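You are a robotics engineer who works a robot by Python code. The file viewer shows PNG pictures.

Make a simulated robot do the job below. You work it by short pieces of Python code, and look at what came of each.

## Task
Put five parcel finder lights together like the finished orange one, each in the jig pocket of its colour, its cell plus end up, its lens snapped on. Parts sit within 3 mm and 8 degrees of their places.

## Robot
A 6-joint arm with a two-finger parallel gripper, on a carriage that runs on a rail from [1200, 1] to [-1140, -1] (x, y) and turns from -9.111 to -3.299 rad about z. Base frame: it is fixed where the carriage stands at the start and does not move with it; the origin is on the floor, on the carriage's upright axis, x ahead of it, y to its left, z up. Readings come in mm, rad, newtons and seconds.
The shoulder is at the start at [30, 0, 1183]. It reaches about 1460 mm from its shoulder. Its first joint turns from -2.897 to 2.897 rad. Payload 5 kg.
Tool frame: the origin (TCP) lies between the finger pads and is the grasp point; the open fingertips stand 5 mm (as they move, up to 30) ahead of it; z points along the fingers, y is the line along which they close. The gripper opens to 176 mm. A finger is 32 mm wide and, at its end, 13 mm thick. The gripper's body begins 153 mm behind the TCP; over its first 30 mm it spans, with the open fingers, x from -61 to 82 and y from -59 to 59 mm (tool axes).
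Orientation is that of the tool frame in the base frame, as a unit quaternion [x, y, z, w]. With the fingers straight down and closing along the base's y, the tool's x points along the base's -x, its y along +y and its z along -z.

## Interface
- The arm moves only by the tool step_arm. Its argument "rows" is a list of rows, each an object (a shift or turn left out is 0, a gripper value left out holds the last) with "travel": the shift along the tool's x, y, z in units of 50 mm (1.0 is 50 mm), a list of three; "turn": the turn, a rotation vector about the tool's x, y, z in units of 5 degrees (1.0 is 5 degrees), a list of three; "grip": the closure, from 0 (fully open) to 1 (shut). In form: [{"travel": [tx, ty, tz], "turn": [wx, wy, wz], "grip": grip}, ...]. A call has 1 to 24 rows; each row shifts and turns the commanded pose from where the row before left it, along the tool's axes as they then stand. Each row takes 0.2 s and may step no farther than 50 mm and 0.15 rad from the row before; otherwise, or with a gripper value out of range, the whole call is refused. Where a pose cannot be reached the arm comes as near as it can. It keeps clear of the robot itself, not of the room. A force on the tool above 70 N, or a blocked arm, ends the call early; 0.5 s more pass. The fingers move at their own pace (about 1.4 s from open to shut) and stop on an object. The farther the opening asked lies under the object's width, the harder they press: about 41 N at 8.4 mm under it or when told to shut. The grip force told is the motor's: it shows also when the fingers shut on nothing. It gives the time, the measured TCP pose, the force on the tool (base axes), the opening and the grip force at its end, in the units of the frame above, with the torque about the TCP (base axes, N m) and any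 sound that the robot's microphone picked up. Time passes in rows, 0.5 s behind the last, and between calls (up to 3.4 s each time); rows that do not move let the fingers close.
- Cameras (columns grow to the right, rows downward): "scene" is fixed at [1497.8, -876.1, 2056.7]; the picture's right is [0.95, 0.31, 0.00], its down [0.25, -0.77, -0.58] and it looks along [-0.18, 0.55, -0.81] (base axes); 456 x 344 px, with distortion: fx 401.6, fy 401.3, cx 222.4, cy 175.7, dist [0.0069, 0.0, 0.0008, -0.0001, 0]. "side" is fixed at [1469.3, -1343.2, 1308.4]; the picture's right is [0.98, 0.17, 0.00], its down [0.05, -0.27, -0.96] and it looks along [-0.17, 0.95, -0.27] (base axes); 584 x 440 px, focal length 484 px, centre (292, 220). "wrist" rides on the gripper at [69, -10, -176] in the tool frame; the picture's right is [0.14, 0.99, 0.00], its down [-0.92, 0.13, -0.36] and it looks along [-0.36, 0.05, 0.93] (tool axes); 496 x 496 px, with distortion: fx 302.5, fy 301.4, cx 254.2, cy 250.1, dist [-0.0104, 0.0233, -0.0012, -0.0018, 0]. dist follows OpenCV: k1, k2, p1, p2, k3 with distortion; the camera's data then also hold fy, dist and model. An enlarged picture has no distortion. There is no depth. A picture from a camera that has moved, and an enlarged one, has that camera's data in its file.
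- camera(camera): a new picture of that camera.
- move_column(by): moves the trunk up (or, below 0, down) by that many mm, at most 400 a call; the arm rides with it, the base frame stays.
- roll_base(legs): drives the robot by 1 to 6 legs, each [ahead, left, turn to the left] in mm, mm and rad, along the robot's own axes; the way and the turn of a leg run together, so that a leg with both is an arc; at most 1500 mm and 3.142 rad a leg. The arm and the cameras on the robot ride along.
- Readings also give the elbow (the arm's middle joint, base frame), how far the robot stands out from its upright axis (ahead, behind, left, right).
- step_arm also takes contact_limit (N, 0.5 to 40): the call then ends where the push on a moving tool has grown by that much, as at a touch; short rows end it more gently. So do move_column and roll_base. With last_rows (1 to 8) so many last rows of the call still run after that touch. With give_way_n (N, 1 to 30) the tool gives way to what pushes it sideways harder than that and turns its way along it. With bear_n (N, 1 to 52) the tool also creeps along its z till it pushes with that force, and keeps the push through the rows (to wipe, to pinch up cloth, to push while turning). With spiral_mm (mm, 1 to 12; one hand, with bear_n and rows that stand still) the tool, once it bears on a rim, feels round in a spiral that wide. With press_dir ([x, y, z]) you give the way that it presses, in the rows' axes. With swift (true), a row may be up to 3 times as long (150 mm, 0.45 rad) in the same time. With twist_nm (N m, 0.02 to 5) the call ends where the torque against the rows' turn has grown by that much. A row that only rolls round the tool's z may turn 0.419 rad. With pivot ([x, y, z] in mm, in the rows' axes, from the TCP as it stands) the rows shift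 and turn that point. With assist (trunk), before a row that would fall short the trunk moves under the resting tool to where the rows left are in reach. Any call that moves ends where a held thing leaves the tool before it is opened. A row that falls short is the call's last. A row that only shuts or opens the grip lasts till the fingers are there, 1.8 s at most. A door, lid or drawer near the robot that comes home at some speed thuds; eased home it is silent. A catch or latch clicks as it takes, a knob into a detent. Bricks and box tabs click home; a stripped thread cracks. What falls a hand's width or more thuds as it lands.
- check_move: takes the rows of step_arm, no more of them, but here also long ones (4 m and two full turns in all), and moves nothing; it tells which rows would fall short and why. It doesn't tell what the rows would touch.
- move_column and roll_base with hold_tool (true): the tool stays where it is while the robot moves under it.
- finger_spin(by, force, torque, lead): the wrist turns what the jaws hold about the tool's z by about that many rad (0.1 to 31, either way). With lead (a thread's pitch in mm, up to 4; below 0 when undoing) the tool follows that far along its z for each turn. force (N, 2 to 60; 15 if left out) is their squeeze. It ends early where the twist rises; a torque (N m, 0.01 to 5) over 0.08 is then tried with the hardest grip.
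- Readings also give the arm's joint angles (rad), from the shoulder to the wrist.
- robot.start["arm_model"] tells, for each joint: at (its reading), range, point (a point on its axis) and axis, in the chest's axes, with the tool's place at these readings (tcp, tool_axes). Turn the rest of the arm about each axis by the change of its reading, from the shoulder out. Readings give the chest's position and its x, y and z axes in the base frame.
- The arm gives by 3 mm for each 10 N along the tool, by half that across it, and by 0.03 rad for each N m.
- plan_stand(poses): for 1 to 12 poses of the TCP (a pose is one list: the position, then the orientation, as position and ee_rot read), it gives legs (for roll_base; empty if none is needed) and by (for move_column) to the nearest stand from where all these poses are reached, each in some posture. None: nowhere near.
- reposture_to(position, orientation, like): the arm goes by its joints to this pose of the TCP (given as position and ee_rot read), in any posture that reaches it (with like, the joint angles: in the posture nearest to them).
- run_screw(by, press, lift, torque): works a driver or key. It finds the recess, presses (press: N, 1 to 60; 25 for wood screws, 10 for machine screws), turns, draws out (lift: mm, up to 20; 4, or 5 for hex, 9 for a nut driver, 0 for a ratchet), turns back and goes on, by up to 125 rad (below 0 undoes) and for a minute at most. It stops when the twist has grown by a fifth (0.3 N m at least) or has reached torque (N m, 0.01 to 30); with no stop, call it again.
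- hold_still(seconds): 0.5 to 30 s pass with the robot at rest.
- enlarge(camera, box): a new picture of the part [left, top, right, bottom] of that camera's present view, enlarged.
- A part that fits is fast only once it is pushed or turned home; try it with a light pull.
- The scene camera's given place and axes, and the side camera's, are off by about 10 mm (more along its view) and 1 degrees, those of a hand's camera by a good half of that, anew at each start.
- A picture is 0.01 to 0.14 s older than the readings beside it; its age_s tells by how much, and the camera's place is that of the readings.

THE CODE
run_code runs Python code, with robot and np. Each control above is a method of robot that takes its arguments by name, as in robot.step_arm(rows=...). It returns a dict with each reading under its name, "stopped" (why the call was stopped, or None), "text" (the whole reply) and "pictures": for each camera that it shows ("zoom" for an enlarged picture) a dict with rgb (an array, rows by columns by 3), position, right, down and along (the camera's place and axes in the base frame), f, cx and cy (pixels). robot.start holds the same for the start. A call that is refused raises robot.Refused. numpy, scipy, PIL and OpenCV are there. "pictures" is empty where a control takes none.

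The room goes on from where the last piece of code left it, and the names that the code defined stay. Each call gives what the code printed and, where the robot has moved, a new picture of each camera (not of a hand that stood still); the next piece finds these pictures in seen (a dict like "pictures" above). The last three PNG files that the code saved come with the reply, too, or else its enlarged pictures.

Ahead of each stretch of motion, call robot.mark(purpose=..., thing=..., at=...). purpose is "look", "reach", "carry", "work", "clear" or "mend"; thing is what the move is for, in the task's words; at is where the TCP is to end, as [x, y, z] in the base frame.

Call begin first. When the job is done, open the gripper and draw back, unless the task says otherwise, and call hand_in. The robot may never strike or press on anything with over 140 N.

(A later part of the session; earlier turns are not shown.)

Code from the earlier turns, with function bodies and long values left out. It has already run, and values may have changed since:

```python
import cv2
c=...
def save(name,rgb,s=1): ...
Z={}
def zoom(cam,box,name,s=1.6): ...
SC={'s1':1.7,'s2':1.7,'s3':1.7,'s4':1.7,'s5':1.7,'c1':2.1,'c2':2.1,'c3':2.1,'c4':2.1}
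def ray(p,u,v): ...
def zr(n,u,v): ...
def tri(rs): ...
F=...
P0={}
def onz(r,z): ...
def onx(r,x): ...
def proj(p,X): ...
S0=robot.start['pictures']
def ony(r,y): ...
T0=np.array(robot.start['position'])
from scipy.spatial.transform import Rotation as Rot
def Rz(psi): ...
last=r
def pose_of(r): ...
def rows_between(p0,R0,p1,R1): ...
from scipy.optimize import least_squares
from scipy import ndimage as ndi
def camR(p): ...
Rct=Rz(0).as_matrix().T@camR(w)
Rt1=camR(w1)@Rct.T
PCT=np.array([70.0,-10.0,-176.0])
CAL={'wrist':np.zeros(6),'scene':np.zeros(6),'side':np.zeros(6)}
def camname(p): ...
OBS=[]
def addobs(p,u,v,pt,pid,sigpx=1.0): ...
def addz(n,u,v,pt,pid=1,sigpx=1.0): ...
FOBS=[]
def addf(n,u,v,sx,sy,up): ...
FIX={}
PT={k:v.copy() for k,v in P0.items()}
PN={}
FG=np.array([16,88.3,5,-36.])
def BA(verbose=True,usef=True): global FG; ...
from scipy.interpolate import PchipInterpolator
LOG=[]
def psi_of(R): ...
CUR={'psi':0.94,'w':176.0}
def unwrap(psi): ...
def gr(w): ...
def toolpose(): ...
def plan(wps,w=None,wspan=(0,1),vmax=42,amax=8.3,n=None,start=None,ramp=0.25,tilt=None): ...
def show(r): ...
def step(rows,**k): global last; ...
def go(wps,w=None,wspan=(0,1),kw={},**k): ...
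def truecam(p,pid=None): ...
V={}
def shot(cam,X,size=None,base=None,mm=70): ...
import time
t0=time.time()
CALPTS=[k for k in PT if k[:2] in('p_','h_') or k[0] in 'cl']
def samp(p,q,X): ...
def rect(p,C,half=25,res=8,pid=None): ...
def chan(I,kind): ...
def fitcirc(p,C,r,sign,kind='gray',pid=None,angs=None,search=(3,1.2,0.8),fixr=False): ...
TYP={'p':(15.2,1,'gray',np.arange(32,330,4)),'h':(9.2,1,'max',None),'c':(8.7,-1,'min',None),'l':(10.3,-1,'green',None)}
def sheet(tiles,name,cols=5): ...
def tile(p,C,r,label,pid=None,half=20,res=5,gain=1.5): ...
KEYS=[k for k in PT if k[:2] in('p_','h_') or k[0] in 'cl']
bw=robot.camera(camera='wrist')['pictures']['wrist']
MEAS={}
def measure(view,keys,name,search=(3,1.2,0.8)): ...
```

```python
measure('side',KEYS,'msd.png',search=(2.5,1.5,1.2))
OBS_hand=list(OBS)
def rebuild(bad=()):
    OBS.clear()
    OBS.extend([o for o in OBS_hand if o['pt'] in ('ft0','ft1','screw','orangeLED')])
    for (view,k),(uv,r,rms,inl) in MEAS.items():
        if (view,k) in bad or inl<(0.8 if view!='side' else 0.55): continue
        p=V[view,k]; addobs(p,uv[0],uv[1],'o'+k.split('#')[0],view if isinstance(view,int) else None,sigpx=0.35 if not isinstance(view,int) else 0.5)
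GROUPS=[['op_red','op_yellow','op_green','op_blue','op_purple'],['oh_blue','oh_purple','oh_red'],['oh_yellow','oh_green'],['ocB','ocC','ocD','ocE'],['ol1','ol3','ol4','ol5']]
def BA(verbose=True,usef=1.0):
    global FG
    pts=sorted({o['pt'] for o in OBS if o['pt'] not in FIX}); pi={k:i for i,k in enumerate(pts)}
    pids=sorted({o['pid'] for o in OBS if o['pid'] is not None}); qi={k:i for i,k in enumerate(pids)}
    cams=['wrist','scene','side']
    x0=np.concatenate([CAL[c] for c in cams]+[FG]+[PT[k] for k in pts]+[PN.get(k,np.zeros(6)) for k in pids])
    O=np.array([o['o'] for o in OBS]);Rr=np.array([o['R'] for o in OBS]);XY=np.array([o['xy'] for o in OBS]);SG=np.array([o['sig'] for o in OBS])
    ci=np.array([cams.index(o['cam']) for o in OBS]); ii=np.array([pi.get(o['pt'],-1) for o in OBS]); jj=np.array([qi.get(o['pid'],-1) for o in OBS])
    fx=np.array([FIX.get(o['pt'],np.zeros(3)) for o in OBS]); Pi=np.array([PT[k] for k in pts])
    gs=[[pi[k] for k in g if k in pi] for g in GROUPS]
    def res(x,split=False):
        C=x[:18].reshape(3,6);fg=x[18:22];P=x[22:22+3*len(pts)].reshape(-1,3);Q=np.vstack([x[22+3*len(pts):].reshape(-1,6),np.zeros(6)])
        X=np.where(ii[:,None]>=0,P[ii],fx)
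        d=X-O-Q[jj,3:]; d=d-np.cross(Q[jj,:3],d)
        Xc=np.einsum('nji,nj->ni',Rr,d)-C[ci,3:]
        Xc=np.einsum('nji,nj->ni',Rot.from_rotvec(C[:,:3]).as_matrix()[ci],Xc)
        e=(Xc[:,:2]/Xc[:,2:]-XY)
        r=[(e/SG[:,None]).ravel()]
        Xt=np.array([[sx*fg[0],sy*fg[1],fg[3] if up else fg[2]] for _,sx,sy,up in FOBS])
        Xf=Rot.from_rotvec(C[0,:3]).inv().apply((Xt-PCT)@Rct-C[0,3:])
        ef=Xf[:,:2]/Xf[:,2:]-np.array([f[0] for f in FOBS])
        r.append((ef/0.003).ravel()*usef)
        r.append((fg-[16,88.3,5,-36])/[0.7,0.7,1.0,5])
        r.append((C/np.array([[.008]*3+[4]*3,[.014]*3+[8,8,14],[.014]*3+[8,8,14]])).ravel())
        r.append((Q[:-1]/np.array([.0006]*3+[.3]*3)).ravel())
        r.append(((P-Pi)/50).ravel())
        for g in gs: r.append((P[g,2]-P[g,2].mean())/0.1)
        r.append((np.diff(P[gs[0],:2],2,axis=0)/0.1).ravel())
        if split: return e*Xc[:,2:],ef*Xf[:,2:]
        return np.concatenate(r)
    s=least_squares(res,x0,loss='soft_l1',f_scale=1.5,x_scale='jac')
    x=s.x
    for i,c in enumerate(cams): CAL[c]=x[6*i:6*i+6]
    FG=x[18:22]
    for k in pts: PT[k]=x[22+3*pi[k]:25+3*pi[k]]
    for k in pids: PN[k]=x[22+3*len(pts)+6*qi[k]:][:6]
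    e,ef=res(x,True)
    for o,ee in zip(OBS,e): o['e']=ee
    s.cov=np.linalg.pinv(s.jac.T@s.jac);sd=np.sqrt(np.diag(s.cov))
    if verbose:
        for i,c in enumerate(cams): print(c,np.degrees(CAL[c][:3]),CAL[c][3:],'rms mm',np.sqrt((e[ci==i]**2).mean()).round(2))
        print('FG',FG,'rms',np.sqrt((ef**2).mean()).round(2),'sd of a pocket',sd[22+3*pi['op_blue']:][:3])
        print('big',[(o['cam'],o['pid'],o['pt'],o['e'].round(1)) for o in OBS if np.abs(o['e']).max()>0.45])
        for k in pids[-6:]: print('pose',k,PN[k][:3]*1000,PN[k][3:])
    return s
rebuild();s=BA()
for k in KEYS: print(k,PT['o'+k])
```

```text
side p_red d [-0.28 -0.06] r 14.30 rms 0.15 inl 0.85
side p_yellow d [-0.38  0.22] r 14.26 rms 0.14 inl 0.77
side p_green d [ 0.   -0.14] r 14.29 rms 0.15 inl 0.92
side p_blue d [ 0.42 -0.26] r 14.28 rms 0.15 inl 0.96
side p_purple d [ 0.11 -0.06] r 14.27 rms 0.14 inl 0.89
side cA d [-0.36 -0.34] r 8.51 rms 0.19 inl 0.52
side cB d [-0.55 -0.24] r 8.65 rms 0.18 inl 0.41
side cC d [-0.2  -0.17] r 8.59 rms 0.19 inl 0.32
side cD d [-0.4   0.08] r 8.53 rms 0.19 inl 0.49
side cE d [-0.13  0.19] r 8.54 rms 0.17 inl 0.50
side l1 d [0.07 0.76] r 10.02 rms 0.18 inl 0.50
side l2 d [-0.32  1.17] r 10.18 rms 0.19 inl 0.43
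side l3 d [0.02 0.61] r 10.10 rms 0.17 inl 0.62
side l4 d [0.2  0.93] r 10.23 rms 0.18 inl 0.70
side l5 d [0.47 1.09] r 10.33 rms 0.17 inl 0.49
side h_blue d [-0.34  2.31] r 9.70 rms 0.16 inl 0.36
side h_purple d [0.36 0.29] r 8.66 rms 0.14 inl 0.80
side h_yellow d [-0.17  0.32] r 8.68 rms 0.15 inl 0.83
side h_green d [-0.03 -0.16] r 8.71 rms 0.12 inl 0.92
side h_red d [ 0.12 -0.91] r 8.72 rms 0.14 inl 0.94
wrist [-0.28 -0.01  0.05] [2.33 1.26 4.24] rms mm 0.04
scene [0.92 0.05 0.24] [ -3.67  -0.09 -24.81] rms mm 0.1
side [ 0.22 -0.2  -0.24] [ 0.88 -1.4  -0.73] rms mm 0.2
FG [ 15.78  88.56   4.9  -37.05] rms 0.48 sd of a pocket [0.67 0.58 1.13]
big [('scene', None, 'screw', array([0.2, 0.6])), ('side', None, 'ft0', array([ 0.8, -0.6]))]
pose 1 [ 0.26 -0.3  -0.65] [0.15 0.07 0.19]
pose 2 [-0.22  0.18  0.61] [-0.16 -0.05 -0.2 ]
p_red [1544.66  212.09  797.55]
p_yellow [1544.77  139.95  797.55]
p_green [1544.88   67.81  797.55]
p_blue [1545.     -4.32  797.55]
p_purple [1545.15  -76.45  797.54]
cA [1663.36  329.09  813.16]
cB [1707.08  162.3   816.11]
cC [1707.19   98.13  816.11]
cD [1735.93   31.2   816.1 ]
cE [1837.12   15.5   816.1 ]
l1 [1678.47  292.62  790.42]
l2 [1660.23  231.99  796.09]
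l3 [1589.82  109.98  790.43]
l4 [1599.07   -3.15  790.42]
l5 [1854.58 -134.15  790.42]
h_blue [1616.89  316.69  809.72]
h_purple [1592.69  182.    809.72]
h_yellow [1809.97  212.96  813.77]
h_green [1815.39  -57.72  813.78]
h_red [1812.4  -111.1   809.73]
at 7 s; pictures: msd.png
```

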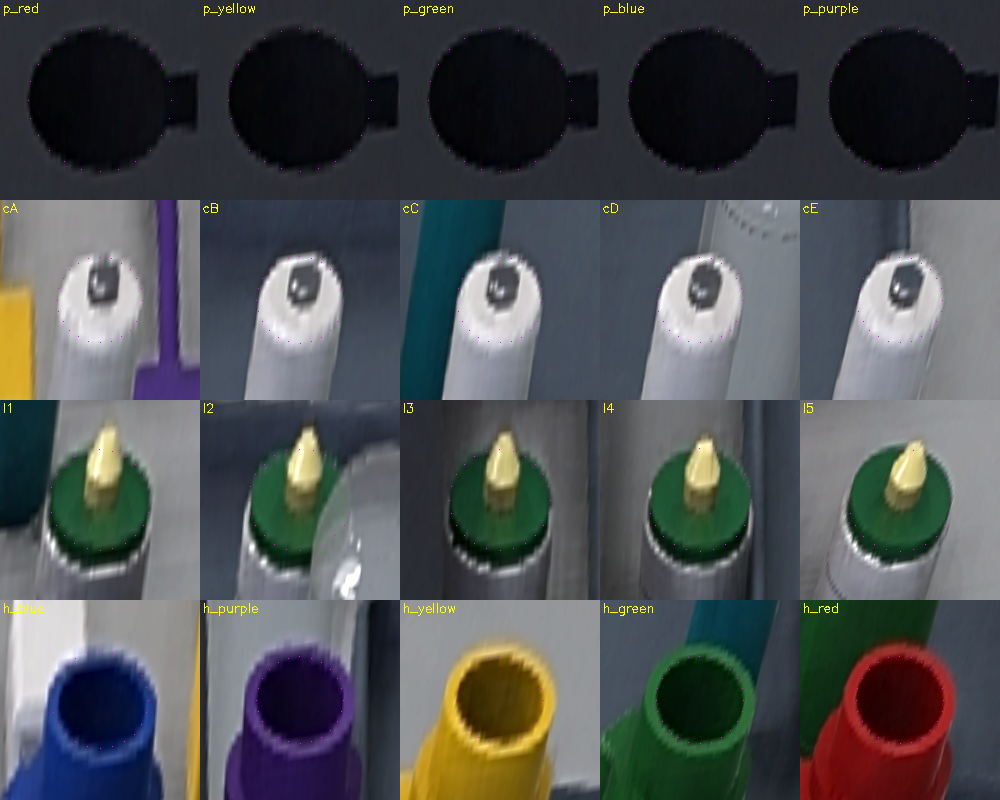

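```python
def elev(p,C,half=(25,25),res=12,pid=None,normal=None,grid=True):
    "view rectified on the upright plane through C that faces the camera; ticks every 5 mm"
    q=truecam(p,pid);n=np.array(C)-q['position'] if normal is None else np.array(normal,float);n[2]=0;n/=np.linalg.norm(n);e=np.array([n[1],-n[0],0])
    a=np.arange(-half[0]*res,half[0]*res)/res+.5/res;b=np.arange(-half[1]*res,half[1]*res)/res+.5/res
    X=np.array(C)+a[None,:,None]*e-b[:,None,None]*np.array([0,0,1.])
    T=np.clip(np.nan_to_num(samp(p,q,X))*1.6,0,255).astype(np.uint8).copy()
    if grid:
        for z in range(int(np.ceil((C[2]-half[1])/2)*2),int(C[2]+half[1]),2):
            y=int(round((C[2]+half[1]-z)*res));cv2.line(T,(0,y),(16 if z%10==0 else 7,y),(255,255,0),1);cv2.line(T,(T.shape[1]-(16 if z%10==0 else 7),y),(T.shape[1],y),(255,255,0),1)
            if z%10==0: cv2.putText(T,str(z),(18,y+4),0,.4,(255,255,0),1)
    return T
def circ(C,r,n=60):
    a=np.linspace(0,2*np.pi,n,endpoint=False);return np.array(C)+np.stack([r*np.cos(a),r*np.sin(a),0*a],-1)
def overlay(p,pts,C,mm=50,pid=None,size=500,gain=1.5):
    q=truecam(p,pid);uv=proj(q,C)[0];dep=(np.array(C)-q['position'])@q['along'];s=size/(mm*q['f']/dep)
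    M=np.array([[s,0,size/2-s*uv[0]],[0,s,size/2-s*uv[1]]]);T=cv2.warpAffine(p['rgb'],M,(size,size),flags=cv2.INTER_CUBIC)
    T=np.clip(T.astype(float)*gain,0,255).astype(np.uint8).copy()
    if len(pts):
        for x,y in proj(q,np.vstack(pts))*s+M[:,2]: cv2.circle(T,(int(round(x*4)),int(round(y*4))),4,(0,255,255),-1,cv2.LINE_AA,2)
    return T
HD=dict(H=30,sh=6,R=14,rn=11.3,rb=8.75,ro=21,w=3.8,zr=2.5)
def housing(C,al,D=HD):
    C=np.array(C,float);z=np.array([0,0,1.]);u=np.array([np.cos(np.radians(al)),np.sin(np.radians(al)),0]);v=np.cross(z,u)
    P=[circ(C,D['rb'],30),circ(C,D['rn'],30),circ(C-z*D['sh'],D['R'],40),circ(C-z*D['H'],D['R'],40)]
    t=np.linspace(0,1,7)[:,None]
    for zz in (D['sh'],D['H']-D['zr']):
        B=C-z*zz
        P+=[B+u*(13.5+t*(D['ro']-13.5))+s*v*D['w'] for s in(1,-1)]+[B+u*D['ro']+v*D['w']*(2*t-1)]
    return P
sheet([overlay(V[2,'h_red'],housing(PT['oh_red'],180),PT['oh_red']-[0,0,14],60,2),overlay(V['side','h_red'],housing(PT['oh_red'],180),PT['oh_red']-[0,0,14],60),
 overlay(V[2,'h_green'],housing(PT['oh_green'],135),PT['oh_green']-[0,0,14],60,2),overlay(V[1,'h_yellow'],housing(PT['oh_yellow'],170),PT['oh_yellow']-[0,0,14],60,1)],'a.png',2)
O_=PT['orangeLED'].copy()
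so=shot('side',O_-[0,0,20])
sheet([elev(V['side','h_red'],PT['oh_red']*[1,1,0]+[0,0,806],(22,36),10),elev(Z['s4'],O_*[1,1,0]+[0,0,806],(22,36),10),elev(V['side','l5'],PT['ol5']*[1,1,0]+[0,0,806],(16,36),10)[:, :].repeat(1,0)][:2],'b.png',2)
tp,tR=toolpose()
sf=shot('side',tp-[0,0,10]);
sheet([elev(sf,tp+tR.apply([0,-21-11,15]),(25,36),10,normal=[0,1,0]),elev(V['side','l5'],PT['ol5']*[1,1,0]+[0,0,806],(25,36),10)],'c.png',2);print(tp)
```

```text
[1641.7 -150.4  934.4]
at 7 s; pictures: a.png, b.png, c.png
```

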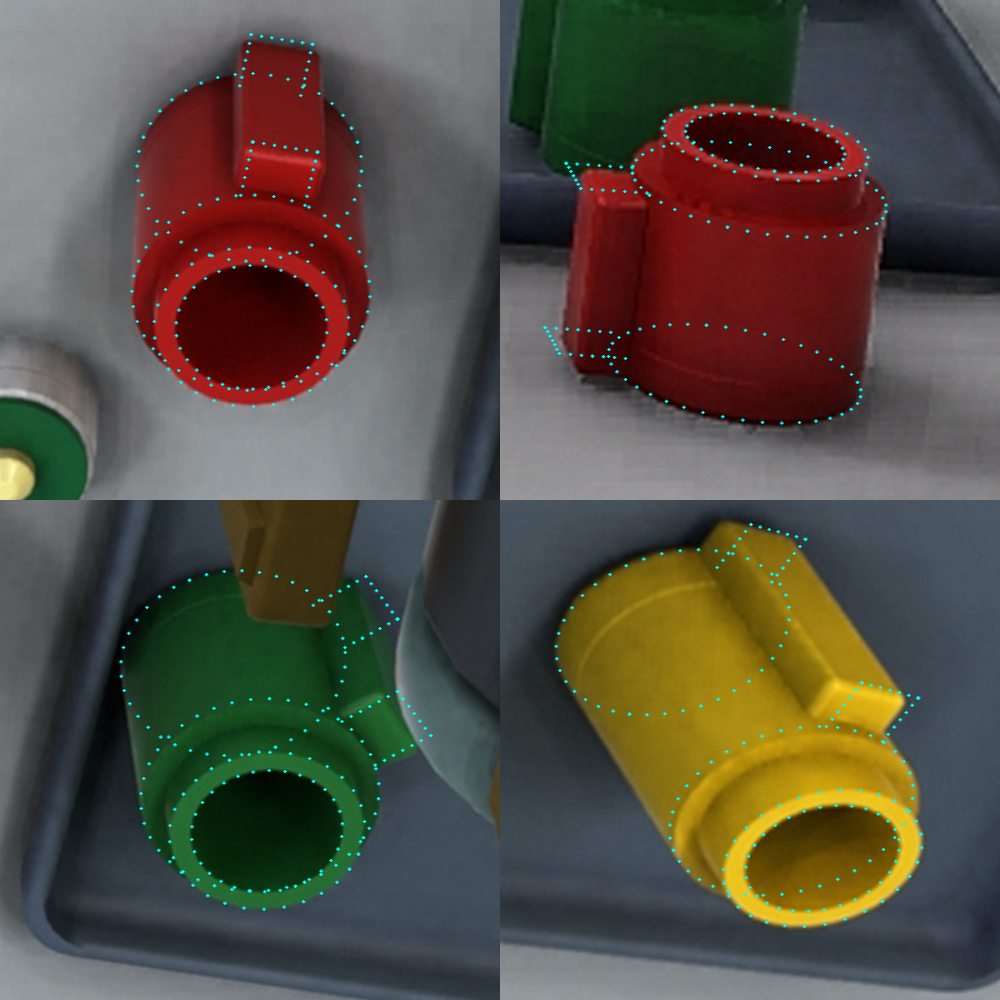

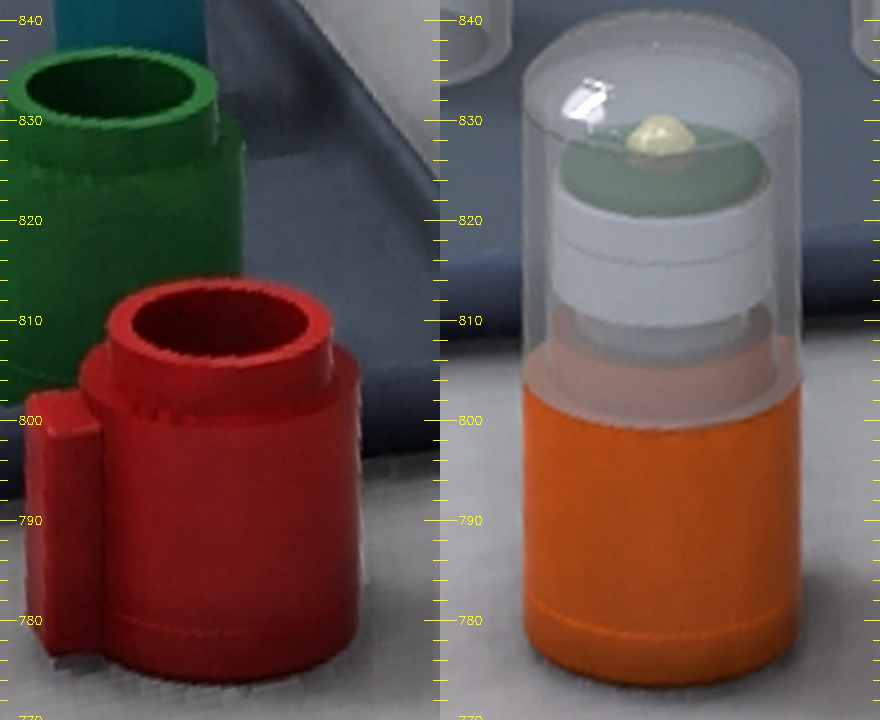

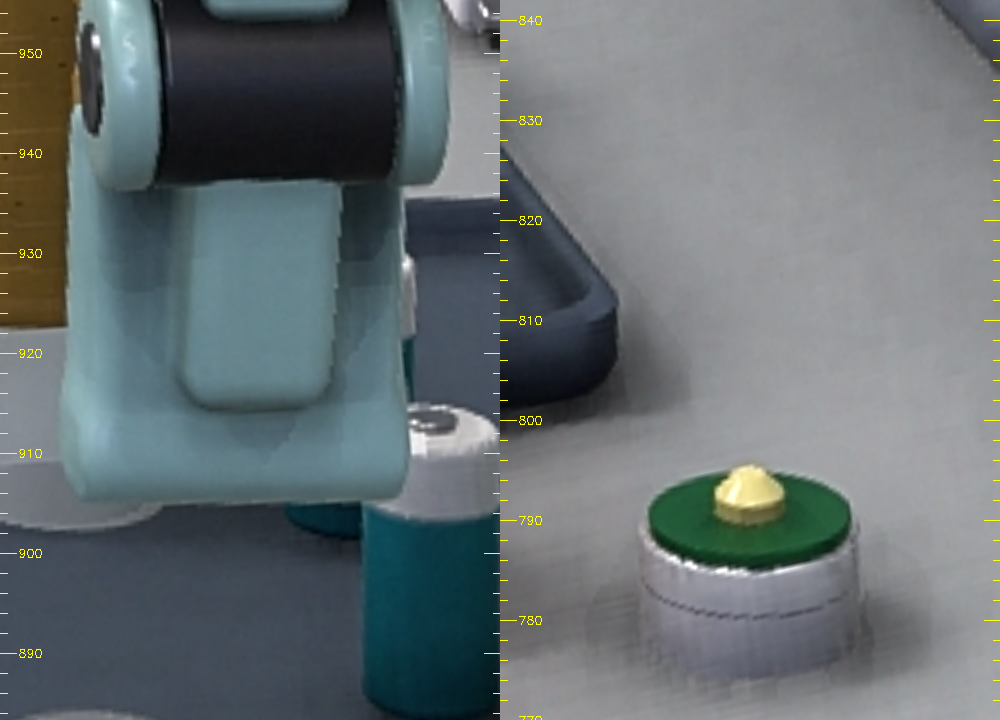

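```python
def tiez(k,z,view='scene'):
    p=V[view,k];uv=MEAS[view,k][0];PT['o'+k]=onz(ray(truecam(p),*uv),z)
def ties():
    tiez('cA',PT['ocB'][2]-4);tiez('l2',PT['ol4'][2]+4)
ties()
HD=dict(H=30,sh=6,R=14,rn=11.3,rb=8.75,ro=20,w=4,rt=9)
def ribsegs(C,al,D=HD):
    C=np.array(C,float);z=np.array([0,0,1.]);u=np.array([np.cos(np.radians(al)),np.sin(np.radians(al)),0]);v=np.cross(z,u)
    T=C-z*D['rt'];B=C-z*D['H'];S=[]
    for s in (1,-1):
        S+=[(T+u*14+s*v*D['w'],T+u*D['ro']+s*v*D['w']),(T+u*D['ro']+s*v*D['w'],B+u*D['ro']+s*v*D['w'])]
    S+=[(T+u*D['ro']+v*D['w'],T+u*D['ro']-v*D['w'])]
    return S
def housing(C,al,D=HD):
    C=np.array(C,float);z=np.array([0,0,1.])
    P=[circ(C,D['rb'],30),circ(C,D['rn'],30),circ(C-z*D['sh'],D['R'],40),circ(C-z*D['H'],D['R'],40)]
    return P+[np.linspace(a,b,6) for a,b in ribsegs(C,al,D)]
def segscore(p,segs,pid=None,sig=1.2,cache={}):
    key=id(p['rgb'])
    if key not in cache:
        im=np.log(p['rgb'].astype(np.float32)+15)
        cache[key]=(p['rgb'],ndi.gaussian_filter(im,(sig,sig,0),order=(0,1,0)),ndi.gaussian_filter(im,(sig,sig,0),order=(1,0,0)))
    _,gx,gy=cache[key];q=truecam(p,pid);tot=0
    for a,b in segs:
        uv=proj(q,np.linspace(a,b,14)[1:-1]);d=uv[-1]-uv[0];n=np.array([-d[1],d[0]])/np.linalg.norm(d)
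        g=np.stack([ndi.map_coordinates(gx[...,c],uv.T[::-1],order=1)*n[0]+ndi.map_coordinates(gy[...,c],uv.T[::-1],order=1)*n[1] for c in range(3)],-1)
        tot+=np.sqrt(np.linalg.norm(g.mean(0)))
    return tot
AL={}
tiles=[]
for k,a0,views in [('h_red',180,[2,1,'scene']),('h_green',135,[2,1,'scene']),('h_yellow',175,[1,'scene']),('h_blue',170,['scene','side']),('h_purple',80,['scene'])]:
    als=np.arange(a0-20,a0+20,.5)
    sc=[np.array([segscore(V[v,k],ribsegs(PT['o'+k],a),v if isinstance(v,int) else None) for a in als]) for v in views]
    AL[k]=als[sum(sc).argmax()];print(k,AL[k],[als[s.argmax()] for s in sc])
    v=views[0];tiles.append(overlay(V[v,k],housing(PT['o'+k],AL[k]),PT['o'+k]-[0,0,14],60,v if isinstance(v,int) else None,size=400))
tiles.append(np.ascontiguousarray(cv2.resize(tile(V[2,'p_blue'],PT['op_blue'],14.4,'',2,half=25,res=8,gain=3),(400,400))))
sheet(tiles,'a.png',3)
print('wall',[onz(ray(truecam(bw,2),*q),779.6).round(1) for q in [(184,389),(280,402),(450,424)]])
```

```text
h_red 181.5 [np.float64(184.5), np.float64(185.0), np.float64(172.5)]
h_green 125.0 [np.float64(125.5), np.float64(123.5), np.float64(130.5)]
h_yellow 170.0 [np.float64(170.5), np.float64(169.0)]
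h_blue 150.0 [np.float64(150.0), np.float64(162.5)]
h_purple 73.0 [np.float64(73.0)]
wall [array([1924.8, -192.6,  779.6]), array([1924.3,  -53.9,  779.6]), array([1919.8,  205.2,  779.6])]
at 7 s; pictures: a.png
```

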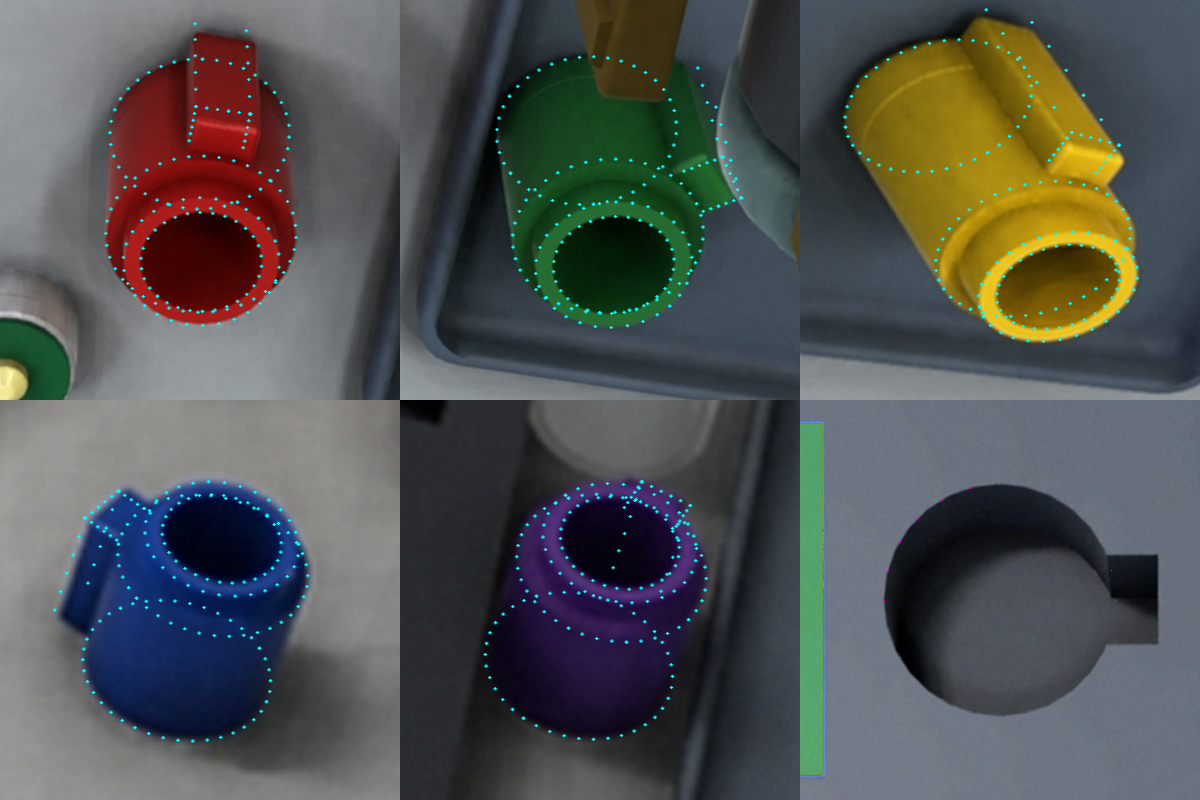

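```python
NP=[2]
def look(keys,mm=60):
    NP[0]+=1;pid=NP[0];b=robot.camera(camera='wrist')['pictures']['wrist'];V[pid,'base']=b
    for k in keys: V[pid,k]=shot('wrist',PT['o'+k],base=b,mm=mm)
    return pid
h=PT['oh_red']
r=go([[1780,-119,885,2.5],[h[0],h[1],853,2.5]],w=38,vmax=36)
pid=look(['h_red','l5','h_green','l4','cE','cD'])
measure(pid,['h_red','l5','h_green','l4','cE','cD'],'m.png')
```

```text
t 8.6 pos [1812.0, -112.2, 856.5] psi 2.75 F [-0.5, -1.1, -0.2] M [0.01, -0.02, 0.0] w 38.0 gf 0.1 stop None j [0.131, 1.073, 0.0, 1.187, 0.0, 0.876, -0.164]
    ["joints allow a turn about the tool's z of: [3.142, -2.793]"]
   err [-0.4 -1.1  3.5] 0.25 7 rows
3 h_red d [ 0.38 -0.73] r 8.81 rms 0.03 inl 0.96
3 l5 d [ 0.3  -0.78] r 10.22 rms 0.04 inl 0.44
3 h_green d [10.52 -2.13] r 16.63 rms 0.16 inl 0.36
3 cE d [ 0.26 -1.11] r 8.49 rms 0.07 inl 0.84
3 cD d [ 0.49 -1.19] r 8.47 rms 0.06 inl 0.88
at 9 s; pictures: scene, wrist, side, m.png
```

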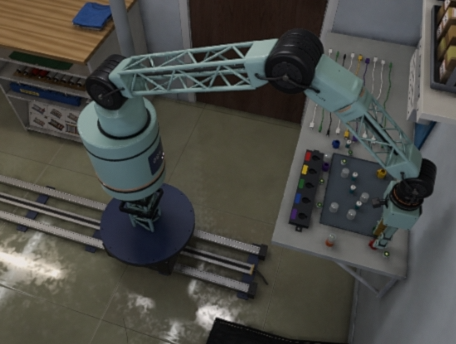

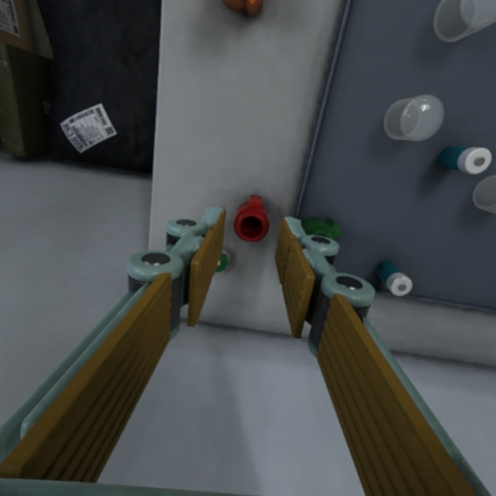

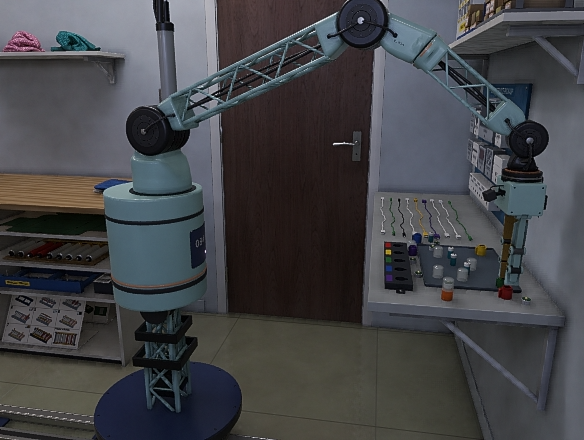

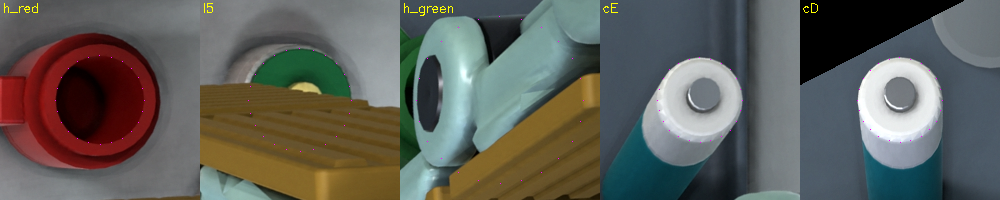

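```python
print(last['text'])
c=robot.camera(camera='wrist');print({k:v for k,v in c.items() if k!='pictures'}); print(c['pictures']['wrist']['position'],last['pictures']['wrist']['position'],V[3,'base']['position'])
rebuild();s=BA();ties()
from scipy.optimize import minimize
def negs(x,views=[('h_red',3),('h_red',2),('h_red',1),('h_green',2),('h_green',1),('h_yellow',1)]):
    D=dict(HD,ro=x[0],w=x[1],rt=x[2]);al={'h_red':x[3],'h_green':x[4],'h_yellow':x[5]}
    return -sum(segscore(V[v,k],ribsegs(PT['o'+k],al[k],D),v) for k,v in views)
best=min((minimize(negs,[ro,w,rt,181,127,170],method='Powell') for ro in (18.8,19.5) for w in (4,4.5) for rt in (7.5,8.5)),key=lambda o:o.fun);print(best.x,best.fun)
HD.update(ro=best.x[0],w=best.x[1],rt=best.x[2]);AL.update(h_red=best.x[3],h_green=best.x[4],h_yellow=best.x[5])
sheet([overlay(V[v,k],housing(PT['o'+k],AL[k]),PT['o'+k]-[0,0,14],55,v) for k,v in [('h_red',3),('h_red',2),('h_green',2),('h_yellow',1)]],'a.png',2)
print(PT['oh_red'])
```

```text
time: 8.6
position: [1812.0, -112.2, 856.5]
ee_rot: [-0.024, 1.0, 0.0, 0.004]
wrist_force: [-0.5, -1.1, -0.2]
moment: [0.01, -0.02, 0.0]
grip_width: 38.0
grip_force: 0.1
joint angles: [0.131, 1.073, 0.0, 1.187, 0.0, 0.876, -0.164]
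elbow: [1422.4, -69.9, 1455.5]
joints allow a turn about the tool's z of: [3.142, -2.793]
trunk travel left (down, up): [-150.0, 200.0]
robot x, y, heading: [799.3, 1.1, 0.021]
stands out: [1068.0, 2174.0, 339.0, 247.0]
chest position: [801.8, 1.6, 1183.0]
chest axes: [[0.9999, 0.016, 0.0], [-0.016, 0.9999, 0.0001], [0.0, -0.0001, 1.0]]
{'stopped': None, 'text': 'taken', 'taken': ''}
Traceback (most recent call last):
  File "code18", line 2, in <module>
    c=robot.camera(camera='wrist');print({k:v for k,v in c.items() if k!='pictures'}); print(c['pictures']['wrist']['position'],last['pictures']['wrist']['position'],V[3,'base']['position'])
                                                                                                                                ~~~~~~~~~~~~~~~~^^^^^^^^^
KeyError: 'wrist'
at 9 s; pictures: none, as the robot has not moved
```

```python
def tool_from(w):
    Rt=camR(w)@Rct.T; return np.array(w['position'])-Rt@PCT,Rot.from_matrix(Rt)
def toolpose():
    return tool_from(robot.camera(camera='wrist')['pictures']['wrist'])
def pr(p,R): 
    ps=psi_of(R);print('  tool',p,'psi %.2f'%ps,'tilt mrad',1000*(R*Rz(ps).inv()).as_rotvec()[:2])
pr(*toolpose());pr(*tool_from(V[3,'base']));pr(*tool_from(seen['wrist']));pr(*tool_from(bw));pr(*pose_of(last))
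rebuild();s=BA();ties()
from scipy.optimize import minimize
def negs(x,views=[('h_red',3),('h_red',2),('h_red',1),('h_green',2),('h_green',1),('h_yellow',1)]):
    D=dict(HD,ro=x[0],w=x[1],rt=x[2]);al={'h_red':x[3],'h_green':x[4],'h_yellow':x[5]}
    return -sum(segscore(V[v,k],ribsegs(PT['o'+k],al[k],D),v) for k,v in views)
best=min((minimize(negs,[ro,w,rt,181,127,170],method='Nelder-Mead',options=dict(initial_simplex=np.array([ro,w,rt,181,127,170])+np.vstack([np.zeros(6),np.diag([.4,.3,.4,1.5,1.5,1.5])]),maxfev=300)) for ro in (19,) for w in (4,4.5) for rt in (7.5,8.2)),key=lambda o:o.fun);print(best.x,best.fun)
HD.update(ro=best.x[0],w=best.x[1],rt=best.x[2]);AL.update(h_red=best.x[3],h_green=best.x[4],h_yellow=best.x[5])
sheet([overlay(V[v,k],housing(PT['o'+k],AL[k]),PT['o'+k]-[0,0,14],55,v) for k,v in [('h_red',3),('h_red',2),('h_green',2),('h_yellow',1)]],'a.png',2)
print(PT['oh_red'])
```

```text
tool [1812.6  -111.72  856.22] psi 2.77 tilt mrad [-0.51 -6.04]
  tool [1812.6  -111.72  856.22] psi 2.77 tilt mrad [-0.51 -6.04]
  tool [1812.6  -111.72  856.22] psi 2.77 tilt mrad [-0.51 -6.04]
  tool [1641.43 -148.11  934.61] psi 2.77 tilt mrad [ 0.67 10.24]
  tool [1812.  -112.2  856.5] psi 2.75 tilt mrad [ 0.19 -8.  ]
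wrist [-0.25 -0.08  0.11] [2.61 1.35 4.17] rms mm 0.04
scene [0.88 0.02 0.33] [ -3.03  -1.25 -26.53] rms mm 0.1
side [ 0.2  -0.16 -0.19] [-0.23 -1.68 -2.21] rms mm 0.23
FG [ 15.79  88.57   4.85 -37.13] rms 0.47 sd of a pocket [0.51 0.48 1.01]
big [('scene', None, 'screw', array([0.2, 0.6])), ('side', None, 'ft0', array([ 1.2, -0.1]))]
pose 1 [ 0.3  -0.25 -0.67] [0.09 0.09 0.18]
pose 2 [-0.5   0.07  0.55] [-0.03 -0.22 -0.38]
pose 3 [ 0.21  0.06 -0.01] [-0.06  0.14  0.14]
[ 18.61   4.93   8.06 178.47 130.04 169.92] -10.814727689183675
[1812.93 -111.62  809.11]
at 9 s; pictures: a.png
```

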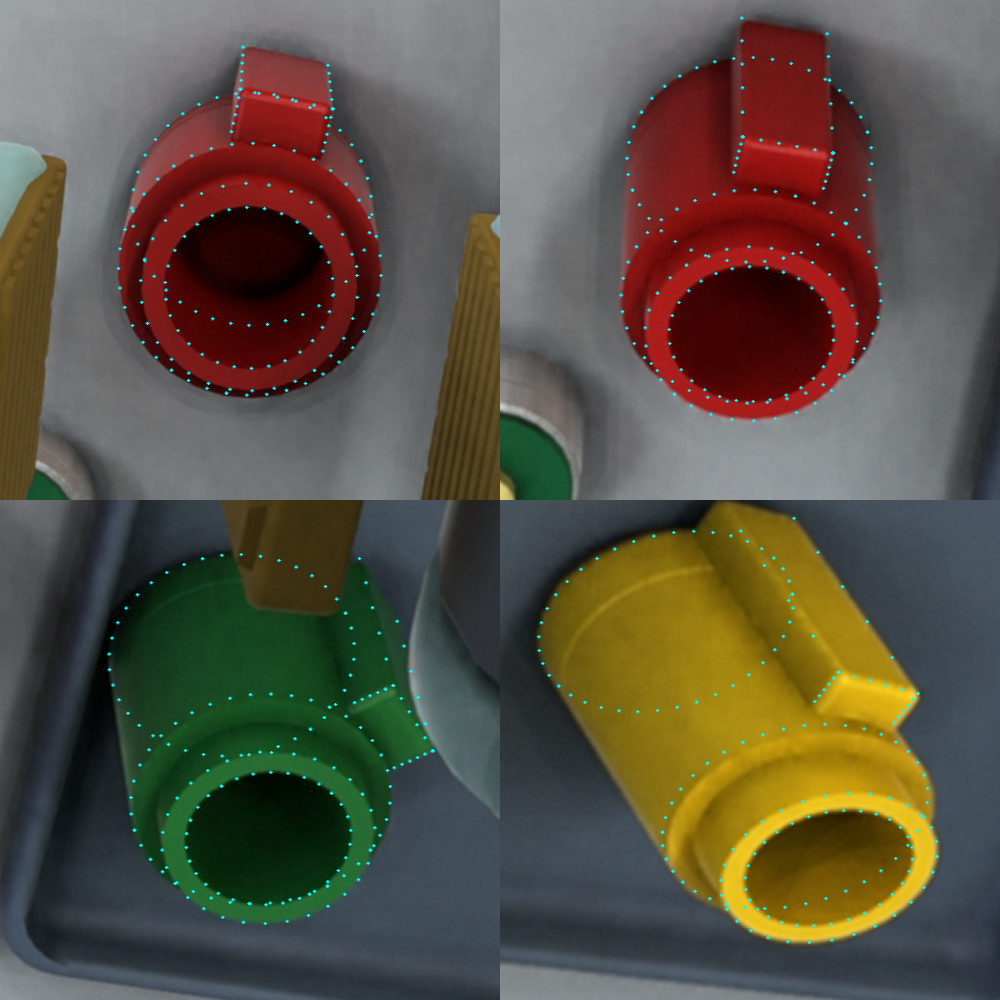

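```python
def integ(pose,rows):
    p,R=pose
    for r_ in rows:
        p=p+R.apply(np.array(r_.get('travel',[0,0,0]))*50); R=R*Rot.from_rotvec(np.array(r_.get('turn',[0,0,0]))*np.radians(5))
    return p,R
# replay the two moves so far
pa=(np.array([1440.3,-205.6,1021.4]),Rot.from_quat([-0.008,1,0,0]))
CUR['psi']=1;rows1,_=plan([[1640,-150,935,3]],start=pa)
rows2,_=plan([[1780,-119,885,2.5],[1812.4,-111.1,853,2.5]],vmax=36,start=pose_of(LOG[0]))
c1=integ(tool_from(Z['w1']),rows1);c2=integ(c1,rows2);pr(*c1);pr(*c2)
CMD=[c2]
def step(rows,**k):
    global last
    r=robot.step_arm(rows=rows,**k); last=r; LOG.append(r)
    CMD[0]=integ(CMD[0],rows)
    g=[x['grip'] for x in rows if 'grip' in x]
    if g: CUR['w']=176*(1-g[-1])
    show(r)
    return r
def tiltof(R): return (R*Rz(psi_of(R)).inv()).as_rotvec()
def state(tag=''):
    p,R=toolpose();cp,cR=CMD[0];CUR['psi']=unwrap(psi_of(R))
    print('  %s rest'%tag,p,'psi %.2f'%CUR['psi'],'tilt',1000*tiltof(R)[:2],'| minus cmd',p-cp,1000*(R*cR.inv()).as_rotvec());return p,R
def go(wps,w=None,wspan=(0,1),kw={},rel=False,extra=[],fixtilt=True,**k):
    "rel: the present offset between rest pose and commanded pose is taken to last"
    wps=np.array(wps,float);tgt=wps[-1].copy();tilt=k.pop('tilt',np.zeros(3))
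    if rel:
        p,R=toolpose();cp,cR=CMD[0];wps[:,:3]+=cp-p;wps[:,3]+=(psi_of(cR)-psi_of(R)+180)%360-180
        tilt=(tilt+tiltof(cR)-tiltof(R)) if fixtilt else tiltof(cR)
    rows,Q=plan(wps,w,wspan,start=CMD[0],tilt=tilt,**k);rows=rows+list(extra)
    assert len(rows)<=24,len(rows)
    CUR['psi']=Q[-1,3]
    r=step(rows,**kw);p,R=state();print('   err',p-tgt[:3],'%.2f'%(CUR['psi']-tgt[3]),len(rows),'rows'); return r
CUR['psi']=2.8
h=PT['oh_red']
r=go([[h[0],h[1],h[2]-6-9.5+29.7,0]],rel=True,vmax=14)
```

```text
tool [1639.86 -149.93  934.86] psi 3.02 tilt mrad [-1.34  0.56]
  tool [1811.05 -110.41  854.62] psi 2.66 tilt mrad [-3.12 -7.49]
t 9.8 pos [1813.6, -112.3, 821.8] psi 0.11 F [-0.6, -1.6, 2.2] M [0.06, 0.01, 0.04] w 38.0 gf 0.1 stop None j [0.131, 1.112, 0.0, 1.175, 0.002, 0.853, -0.119]
    ["joints allow a turn about the tool's z of: [2.967, -2.793]"]
   rest [1812.62 -111.14  822.37] psi 0.21 tilt [ 0.59 -0.88] | minus cmd [ 1.23 -0.84  0.66] [3.19 0.57 5.55]
   err [-0.31  0.47 -0.94] 0.21 4 rows
at 10 s; pictures: scene, wrist, side
```

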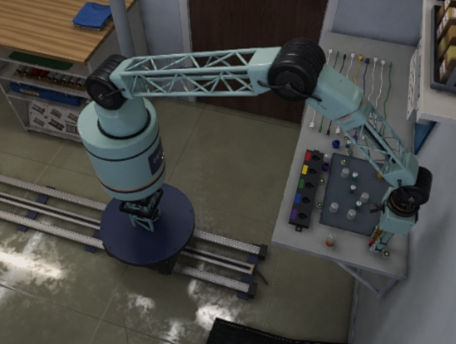

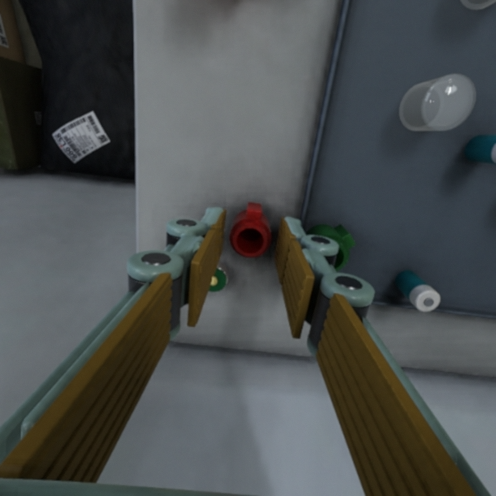

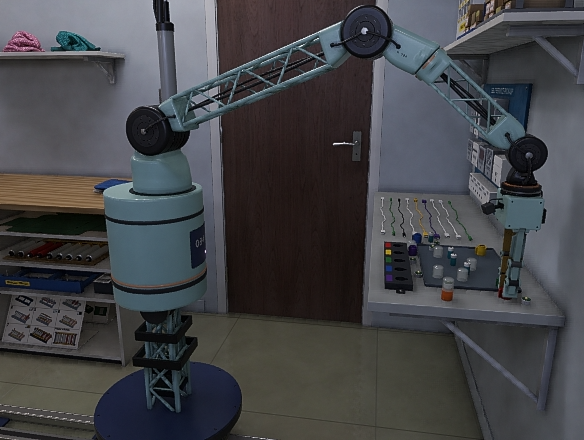

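```python
pid=look(['h_red','cE']);measure(pid,['h_red','cE'],'m.png')
def grip(w,**k): return step([{'grip':gr(w)}],**k)
r=grip(23.5);state()
pid=look(['h_red'],mm=70)
o=fitcirc(V[pid,'h_red'],PT['oh_red'],8.8,1,'max');tp,tR=tool_from(V[pid,'base']);print(o,'in tool',tR.inv().apply(o[0]-tp))
sd=shot('side',PT['oh_red']);sc=shot('scene',PT['oh_red'])
sheet([overlay(V[pid,'h_red'],housing(o[0],AL['h_red']),o[0]-[0,0,10],68),overlay(sd,housing(o[0],AL['h_red']),o[0],90)],'a.png',2)
```

```text
4 h_red d [-1.31 -0.19] r 8.83 rms 0.03 inl 1.00
4 cE d [-1.66 -0.36] r 8.50 rms 0.09 inl 0.83
t 10.5 pos [1813.7, -112.2, 821.6] psi 0.11 F [-0.3, 0.4, 0.4] M [0.04, -0.03, 0.01] w 28.1 gf 15.7 stop None j [0.131, 1.112, 0.0, 1.175, 0.002, 0.853, -0.119]
    ['mean force: [-0.16, -0.32, 0.33]', "joints allow a turn about the tool's z of: [2.967, -2.793]"]
   rest [1812.63 -111.    822.18] psi 0.22 tilt [ 0.77 -0.96] | minus cmd [ 1.24 -0.7   0.46] [3.37 0.49 5.68]
(array([1813.24, -111.14,  809.11]), np.float64(10.316018925571004), np.float64(0.14299816896405257), np.float64(0.4222222222222222)) in tool [-0.59 -0.15 13.06]
at 11 s; pictures: scene, wrist, side, m.png, a.png
```

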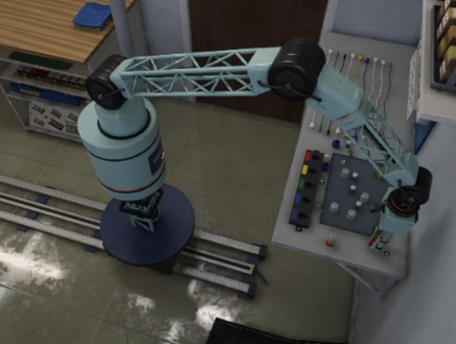

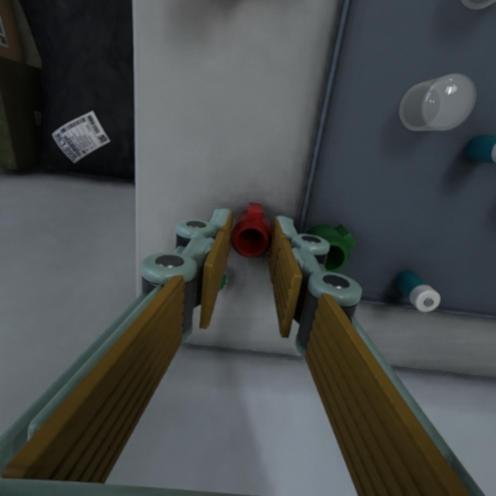

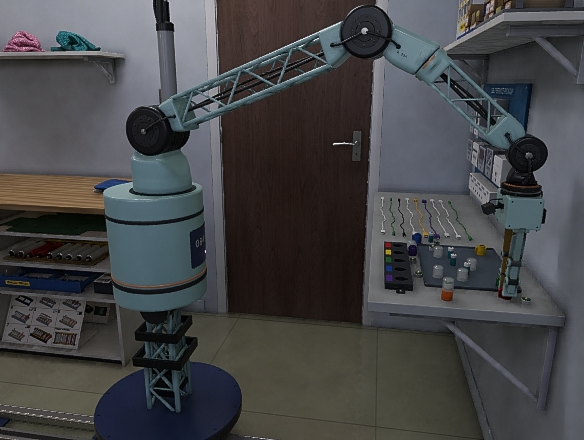

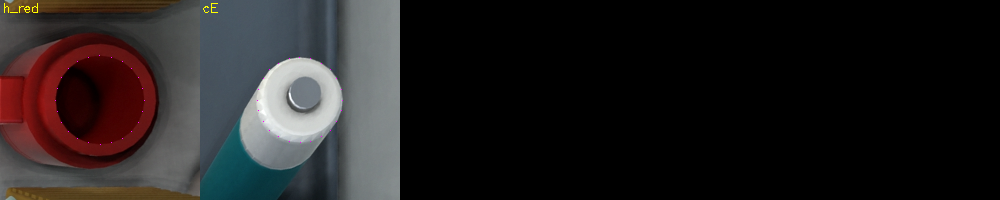

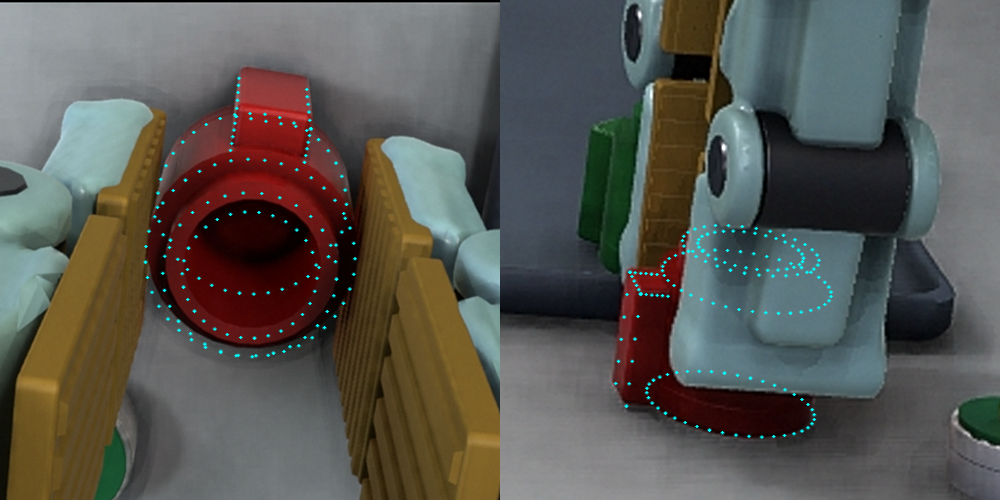

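```python
def coarse(p,C,rings,pid=None,span=4,kind='max',res=6):
    "rings: (radius, sign, angles); grid search for the centre on the plane z"
    half=int(max(r for r,_,_ in rings)+span+3);g=np.arange(-half*res,half*res+1)/res
    X=np.stack([C[0]+g[None,:]+0*g[:,None],C[1]+g[:,None]+0*g[None,:],np.full((len(g),len(g)),C[2])],-1)
    I=chan(samp(p,truecam(p,pid),X),kind);I=np.where(np.isfinite(I),I,np.nanmean(I))
    gx=ndi.gaussian_filter(I,1.5,order=(0,1));gy=ndi.gaussian_filter(I,1.5,order=(1,0));m=np.hypot(gx,gy);m=m+np.percentile(m,85)+1e-3;gx/=m;gy/=m
    n=int(span*res);S=np.zeros((2*n+1,2*n+1));c=half*res
    for r,sg,angs in rings:
        for a in np.radians(np.arange(0,360,4) if angs is None else angs):
            i=c+int(round(r*res*np.sin(a)));j=c+int(round(r*res*np.cos(a)))
            v=gx[i-n:i+n+1,j-n:j+n+1]*np.cos(a)+gy[i-n:i+n+1,j-n:j+n+1]*np.sin(a)
            S+=np.abs(v) if sg==0 else sg*v
    i,j=np.unravel_index(S.argmax(),S.shape);return np.array([C[0]+(j-n)/res,C[1]+(i-n)/res,C[2]])
TYP={'p':(14.45,1,'gray',np.arange(32,330,4)),'h':(8.8,1,'max',None),'c':(8.48,-1,'min',None),'l':(10.2,-1,'green',None)}
COL={'red':(1,-.5,-.5),'yellow':(.5,.5,-1),'green':(-.5,1,-.5),'blue':(-1,0,1),'purple':(.3,-1,.7)}
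LAB=np.array([8.0,22.0])
def fitlabel(p,C,col,pid=None,free=False):
    q=truecam(p,pid);C=np.array(C,float);hw=LAB.copy();cw=np.array(COL[col]);info=[]
    for sr in (3.5,1.0):
        t=np.arange(-sr-1.2,sr+1.2,0.05);ed={}
        for ax in (0,1):
            for sg in (1,-1):
                u=np.linspace(-1,1,41)*(hw[1-ax]-2.0);X=np.zeros((41,len(t),3))+C
                X[...,ax]+=sg*(hw[ax]+t)[None,:];X[...,1-ax]+=u[:,None]
                S=samp(p,q,X);I=S@cw;ok=np.isfinite(I).all(1)
                G=-ndi.gaussian_filter1d(np.nan_to_num(I),4,axis=1,order=1);G[:,np.abs(t)>sr]=-1e9
                k=G.argmax(1);Sn=np.nan_to_num(S)
                outer=Sn[:,-1];inner=Sn[:,0]
                ok&=(inner@cw-outer@cw>10)&(np.ptp(outer,axis=1)<16)&(outer.max(1)<75)
                if ok.sum()>=8:
                    v=t[k[ok]];m=np.median(v);inl=np.abs(v-m)<0.25
                    if inl.sum()>=8: ed[ax,sg]=C[ax]+sg*(hw[ax]+v[inl].mean())
        for ax in (0,1):
            if (ax,1) in ed and (ax,-1) in ed:
                C[ax]=(ed[ax,1]+ed[ax,-1])/2
                if free: hw[ax]=(ed[ax,1]-ed[ax,-1])/2
            elif (ax,1) in ed: C[ax]=ed[ax,1]-hw[ax]
            elif (ax,-1) in ed: C[ax]=ed[ax,-1]+hw[ax]
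            else: return None
    return C,((ed[0,1]-ed[0,-1])/2 if len(ed)==4 else np.nan),((ed[1,1]-ed[1,-1])/2 if len(ed)==4 else np.nan),len(ed)/4
def measure(view,keys,name=None,span=4,quiet=False):
    tiles=[];out={}
    for k in keys:
        p=V.get((view,k))
        if p is None: continue
        pid=view if isinstance(view,int) else None
        if k[0]=='t': o=fitlabel(p,PT['o'+k],k[2:],pid)
        else:
            r,sg,kind,angs=TYP[k[0]]
            o=fitcirc(p,coarse(p,PT['o'+k],[(r,sg,angs)],pid,span,kind),r,sg,kind,pid,angs,search=(1.0,0.7))
        if o is None: continue
        MEAS[view,k]=(proj(truecam(p,pid),o[0])[0],o[1],o[2],o[3]);out[k]=o
        if not quiet: print(view,k,'d',(o[0]-PT['o'+k])[:2],'r %.2f rms %.2f inl %.2f'%o[1:])
        if name: tiles.append(tile(p,o[0],o[1] if np.isfinite(o[1]) else 1,k,pid))
    if name and tiles: sheet(tiles,name)
    return out
COLS=['red','yellow','green','blue','purple']
for c in COLS:
    PT['ot_'+c]=PT['op_'+c]+[-29.5,0,0];V['scene','t_'+c]=V['scene','p_'+c]
    o=fitlabel(V['scene','t_'+c],PT['ot_'+c],c,free=True);print(c,o and (o[0]-PT['op_'+c],o[1:]))
p=V[5,'h_red'];r_,sg,kind,angs=TYP['h']
o=fitcirc(p,coarse(p,PT['oh_red'],[(r_,sg,angs)]),r_,sg,kind,search=(1,.7));tp,tR=tool_from(p);print(o,'in tool',tR.inv().apply(o[0]-tp))
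als=np.arange(170,188,.25);sc_=[segscore(p,ribsegs(o[0],a)) for a in als];print(als[np.argmax(sc_)])
HELD=dict(c=tR.inv().apply(o[0]-tp),al=als[np.argmax(sc_)]-psi_of(tR))
sheet([overlay(p,housing(o[0],als[np.argmax(sc_)]),o[0]-[0,0,10],50,size=700)],'a.png',1)
```

```text
red (array([-30.15,   0.35,   0.  ]), (np.float64(8.14024390243901), np.float64(22.227042682926808), 1.0))
yellow (array([-30.1 ,   0.33,   0.  ]), (np.float64(8.149390243902417), np.float64(22.236252509792287), 1.0))
green (array([-30.08,   0.31,   0.  ]), (np.float64(8.087804878048814), np.float64(22.177652439024367), 1.0))
blue (array([-30.08,   0.27,   0.  ]), (np.float64(8.097560975609667), np.float64(22.193902439024363), 1.0))
purple (array([-30.07,   0.26,   0.  ]), (np.float64(8.082926829268331), np.float64(22.157533783783755), 1.0))
(array([1811.63, -111.06,  809.11]), np.float64(8.830947038993678), np.float64(0.023001740576126185), np.float64(0.5444444444444444)) in tool [ 1.02 -0.06 13.06]
178.75
at 11 s; pictures: a.png
```

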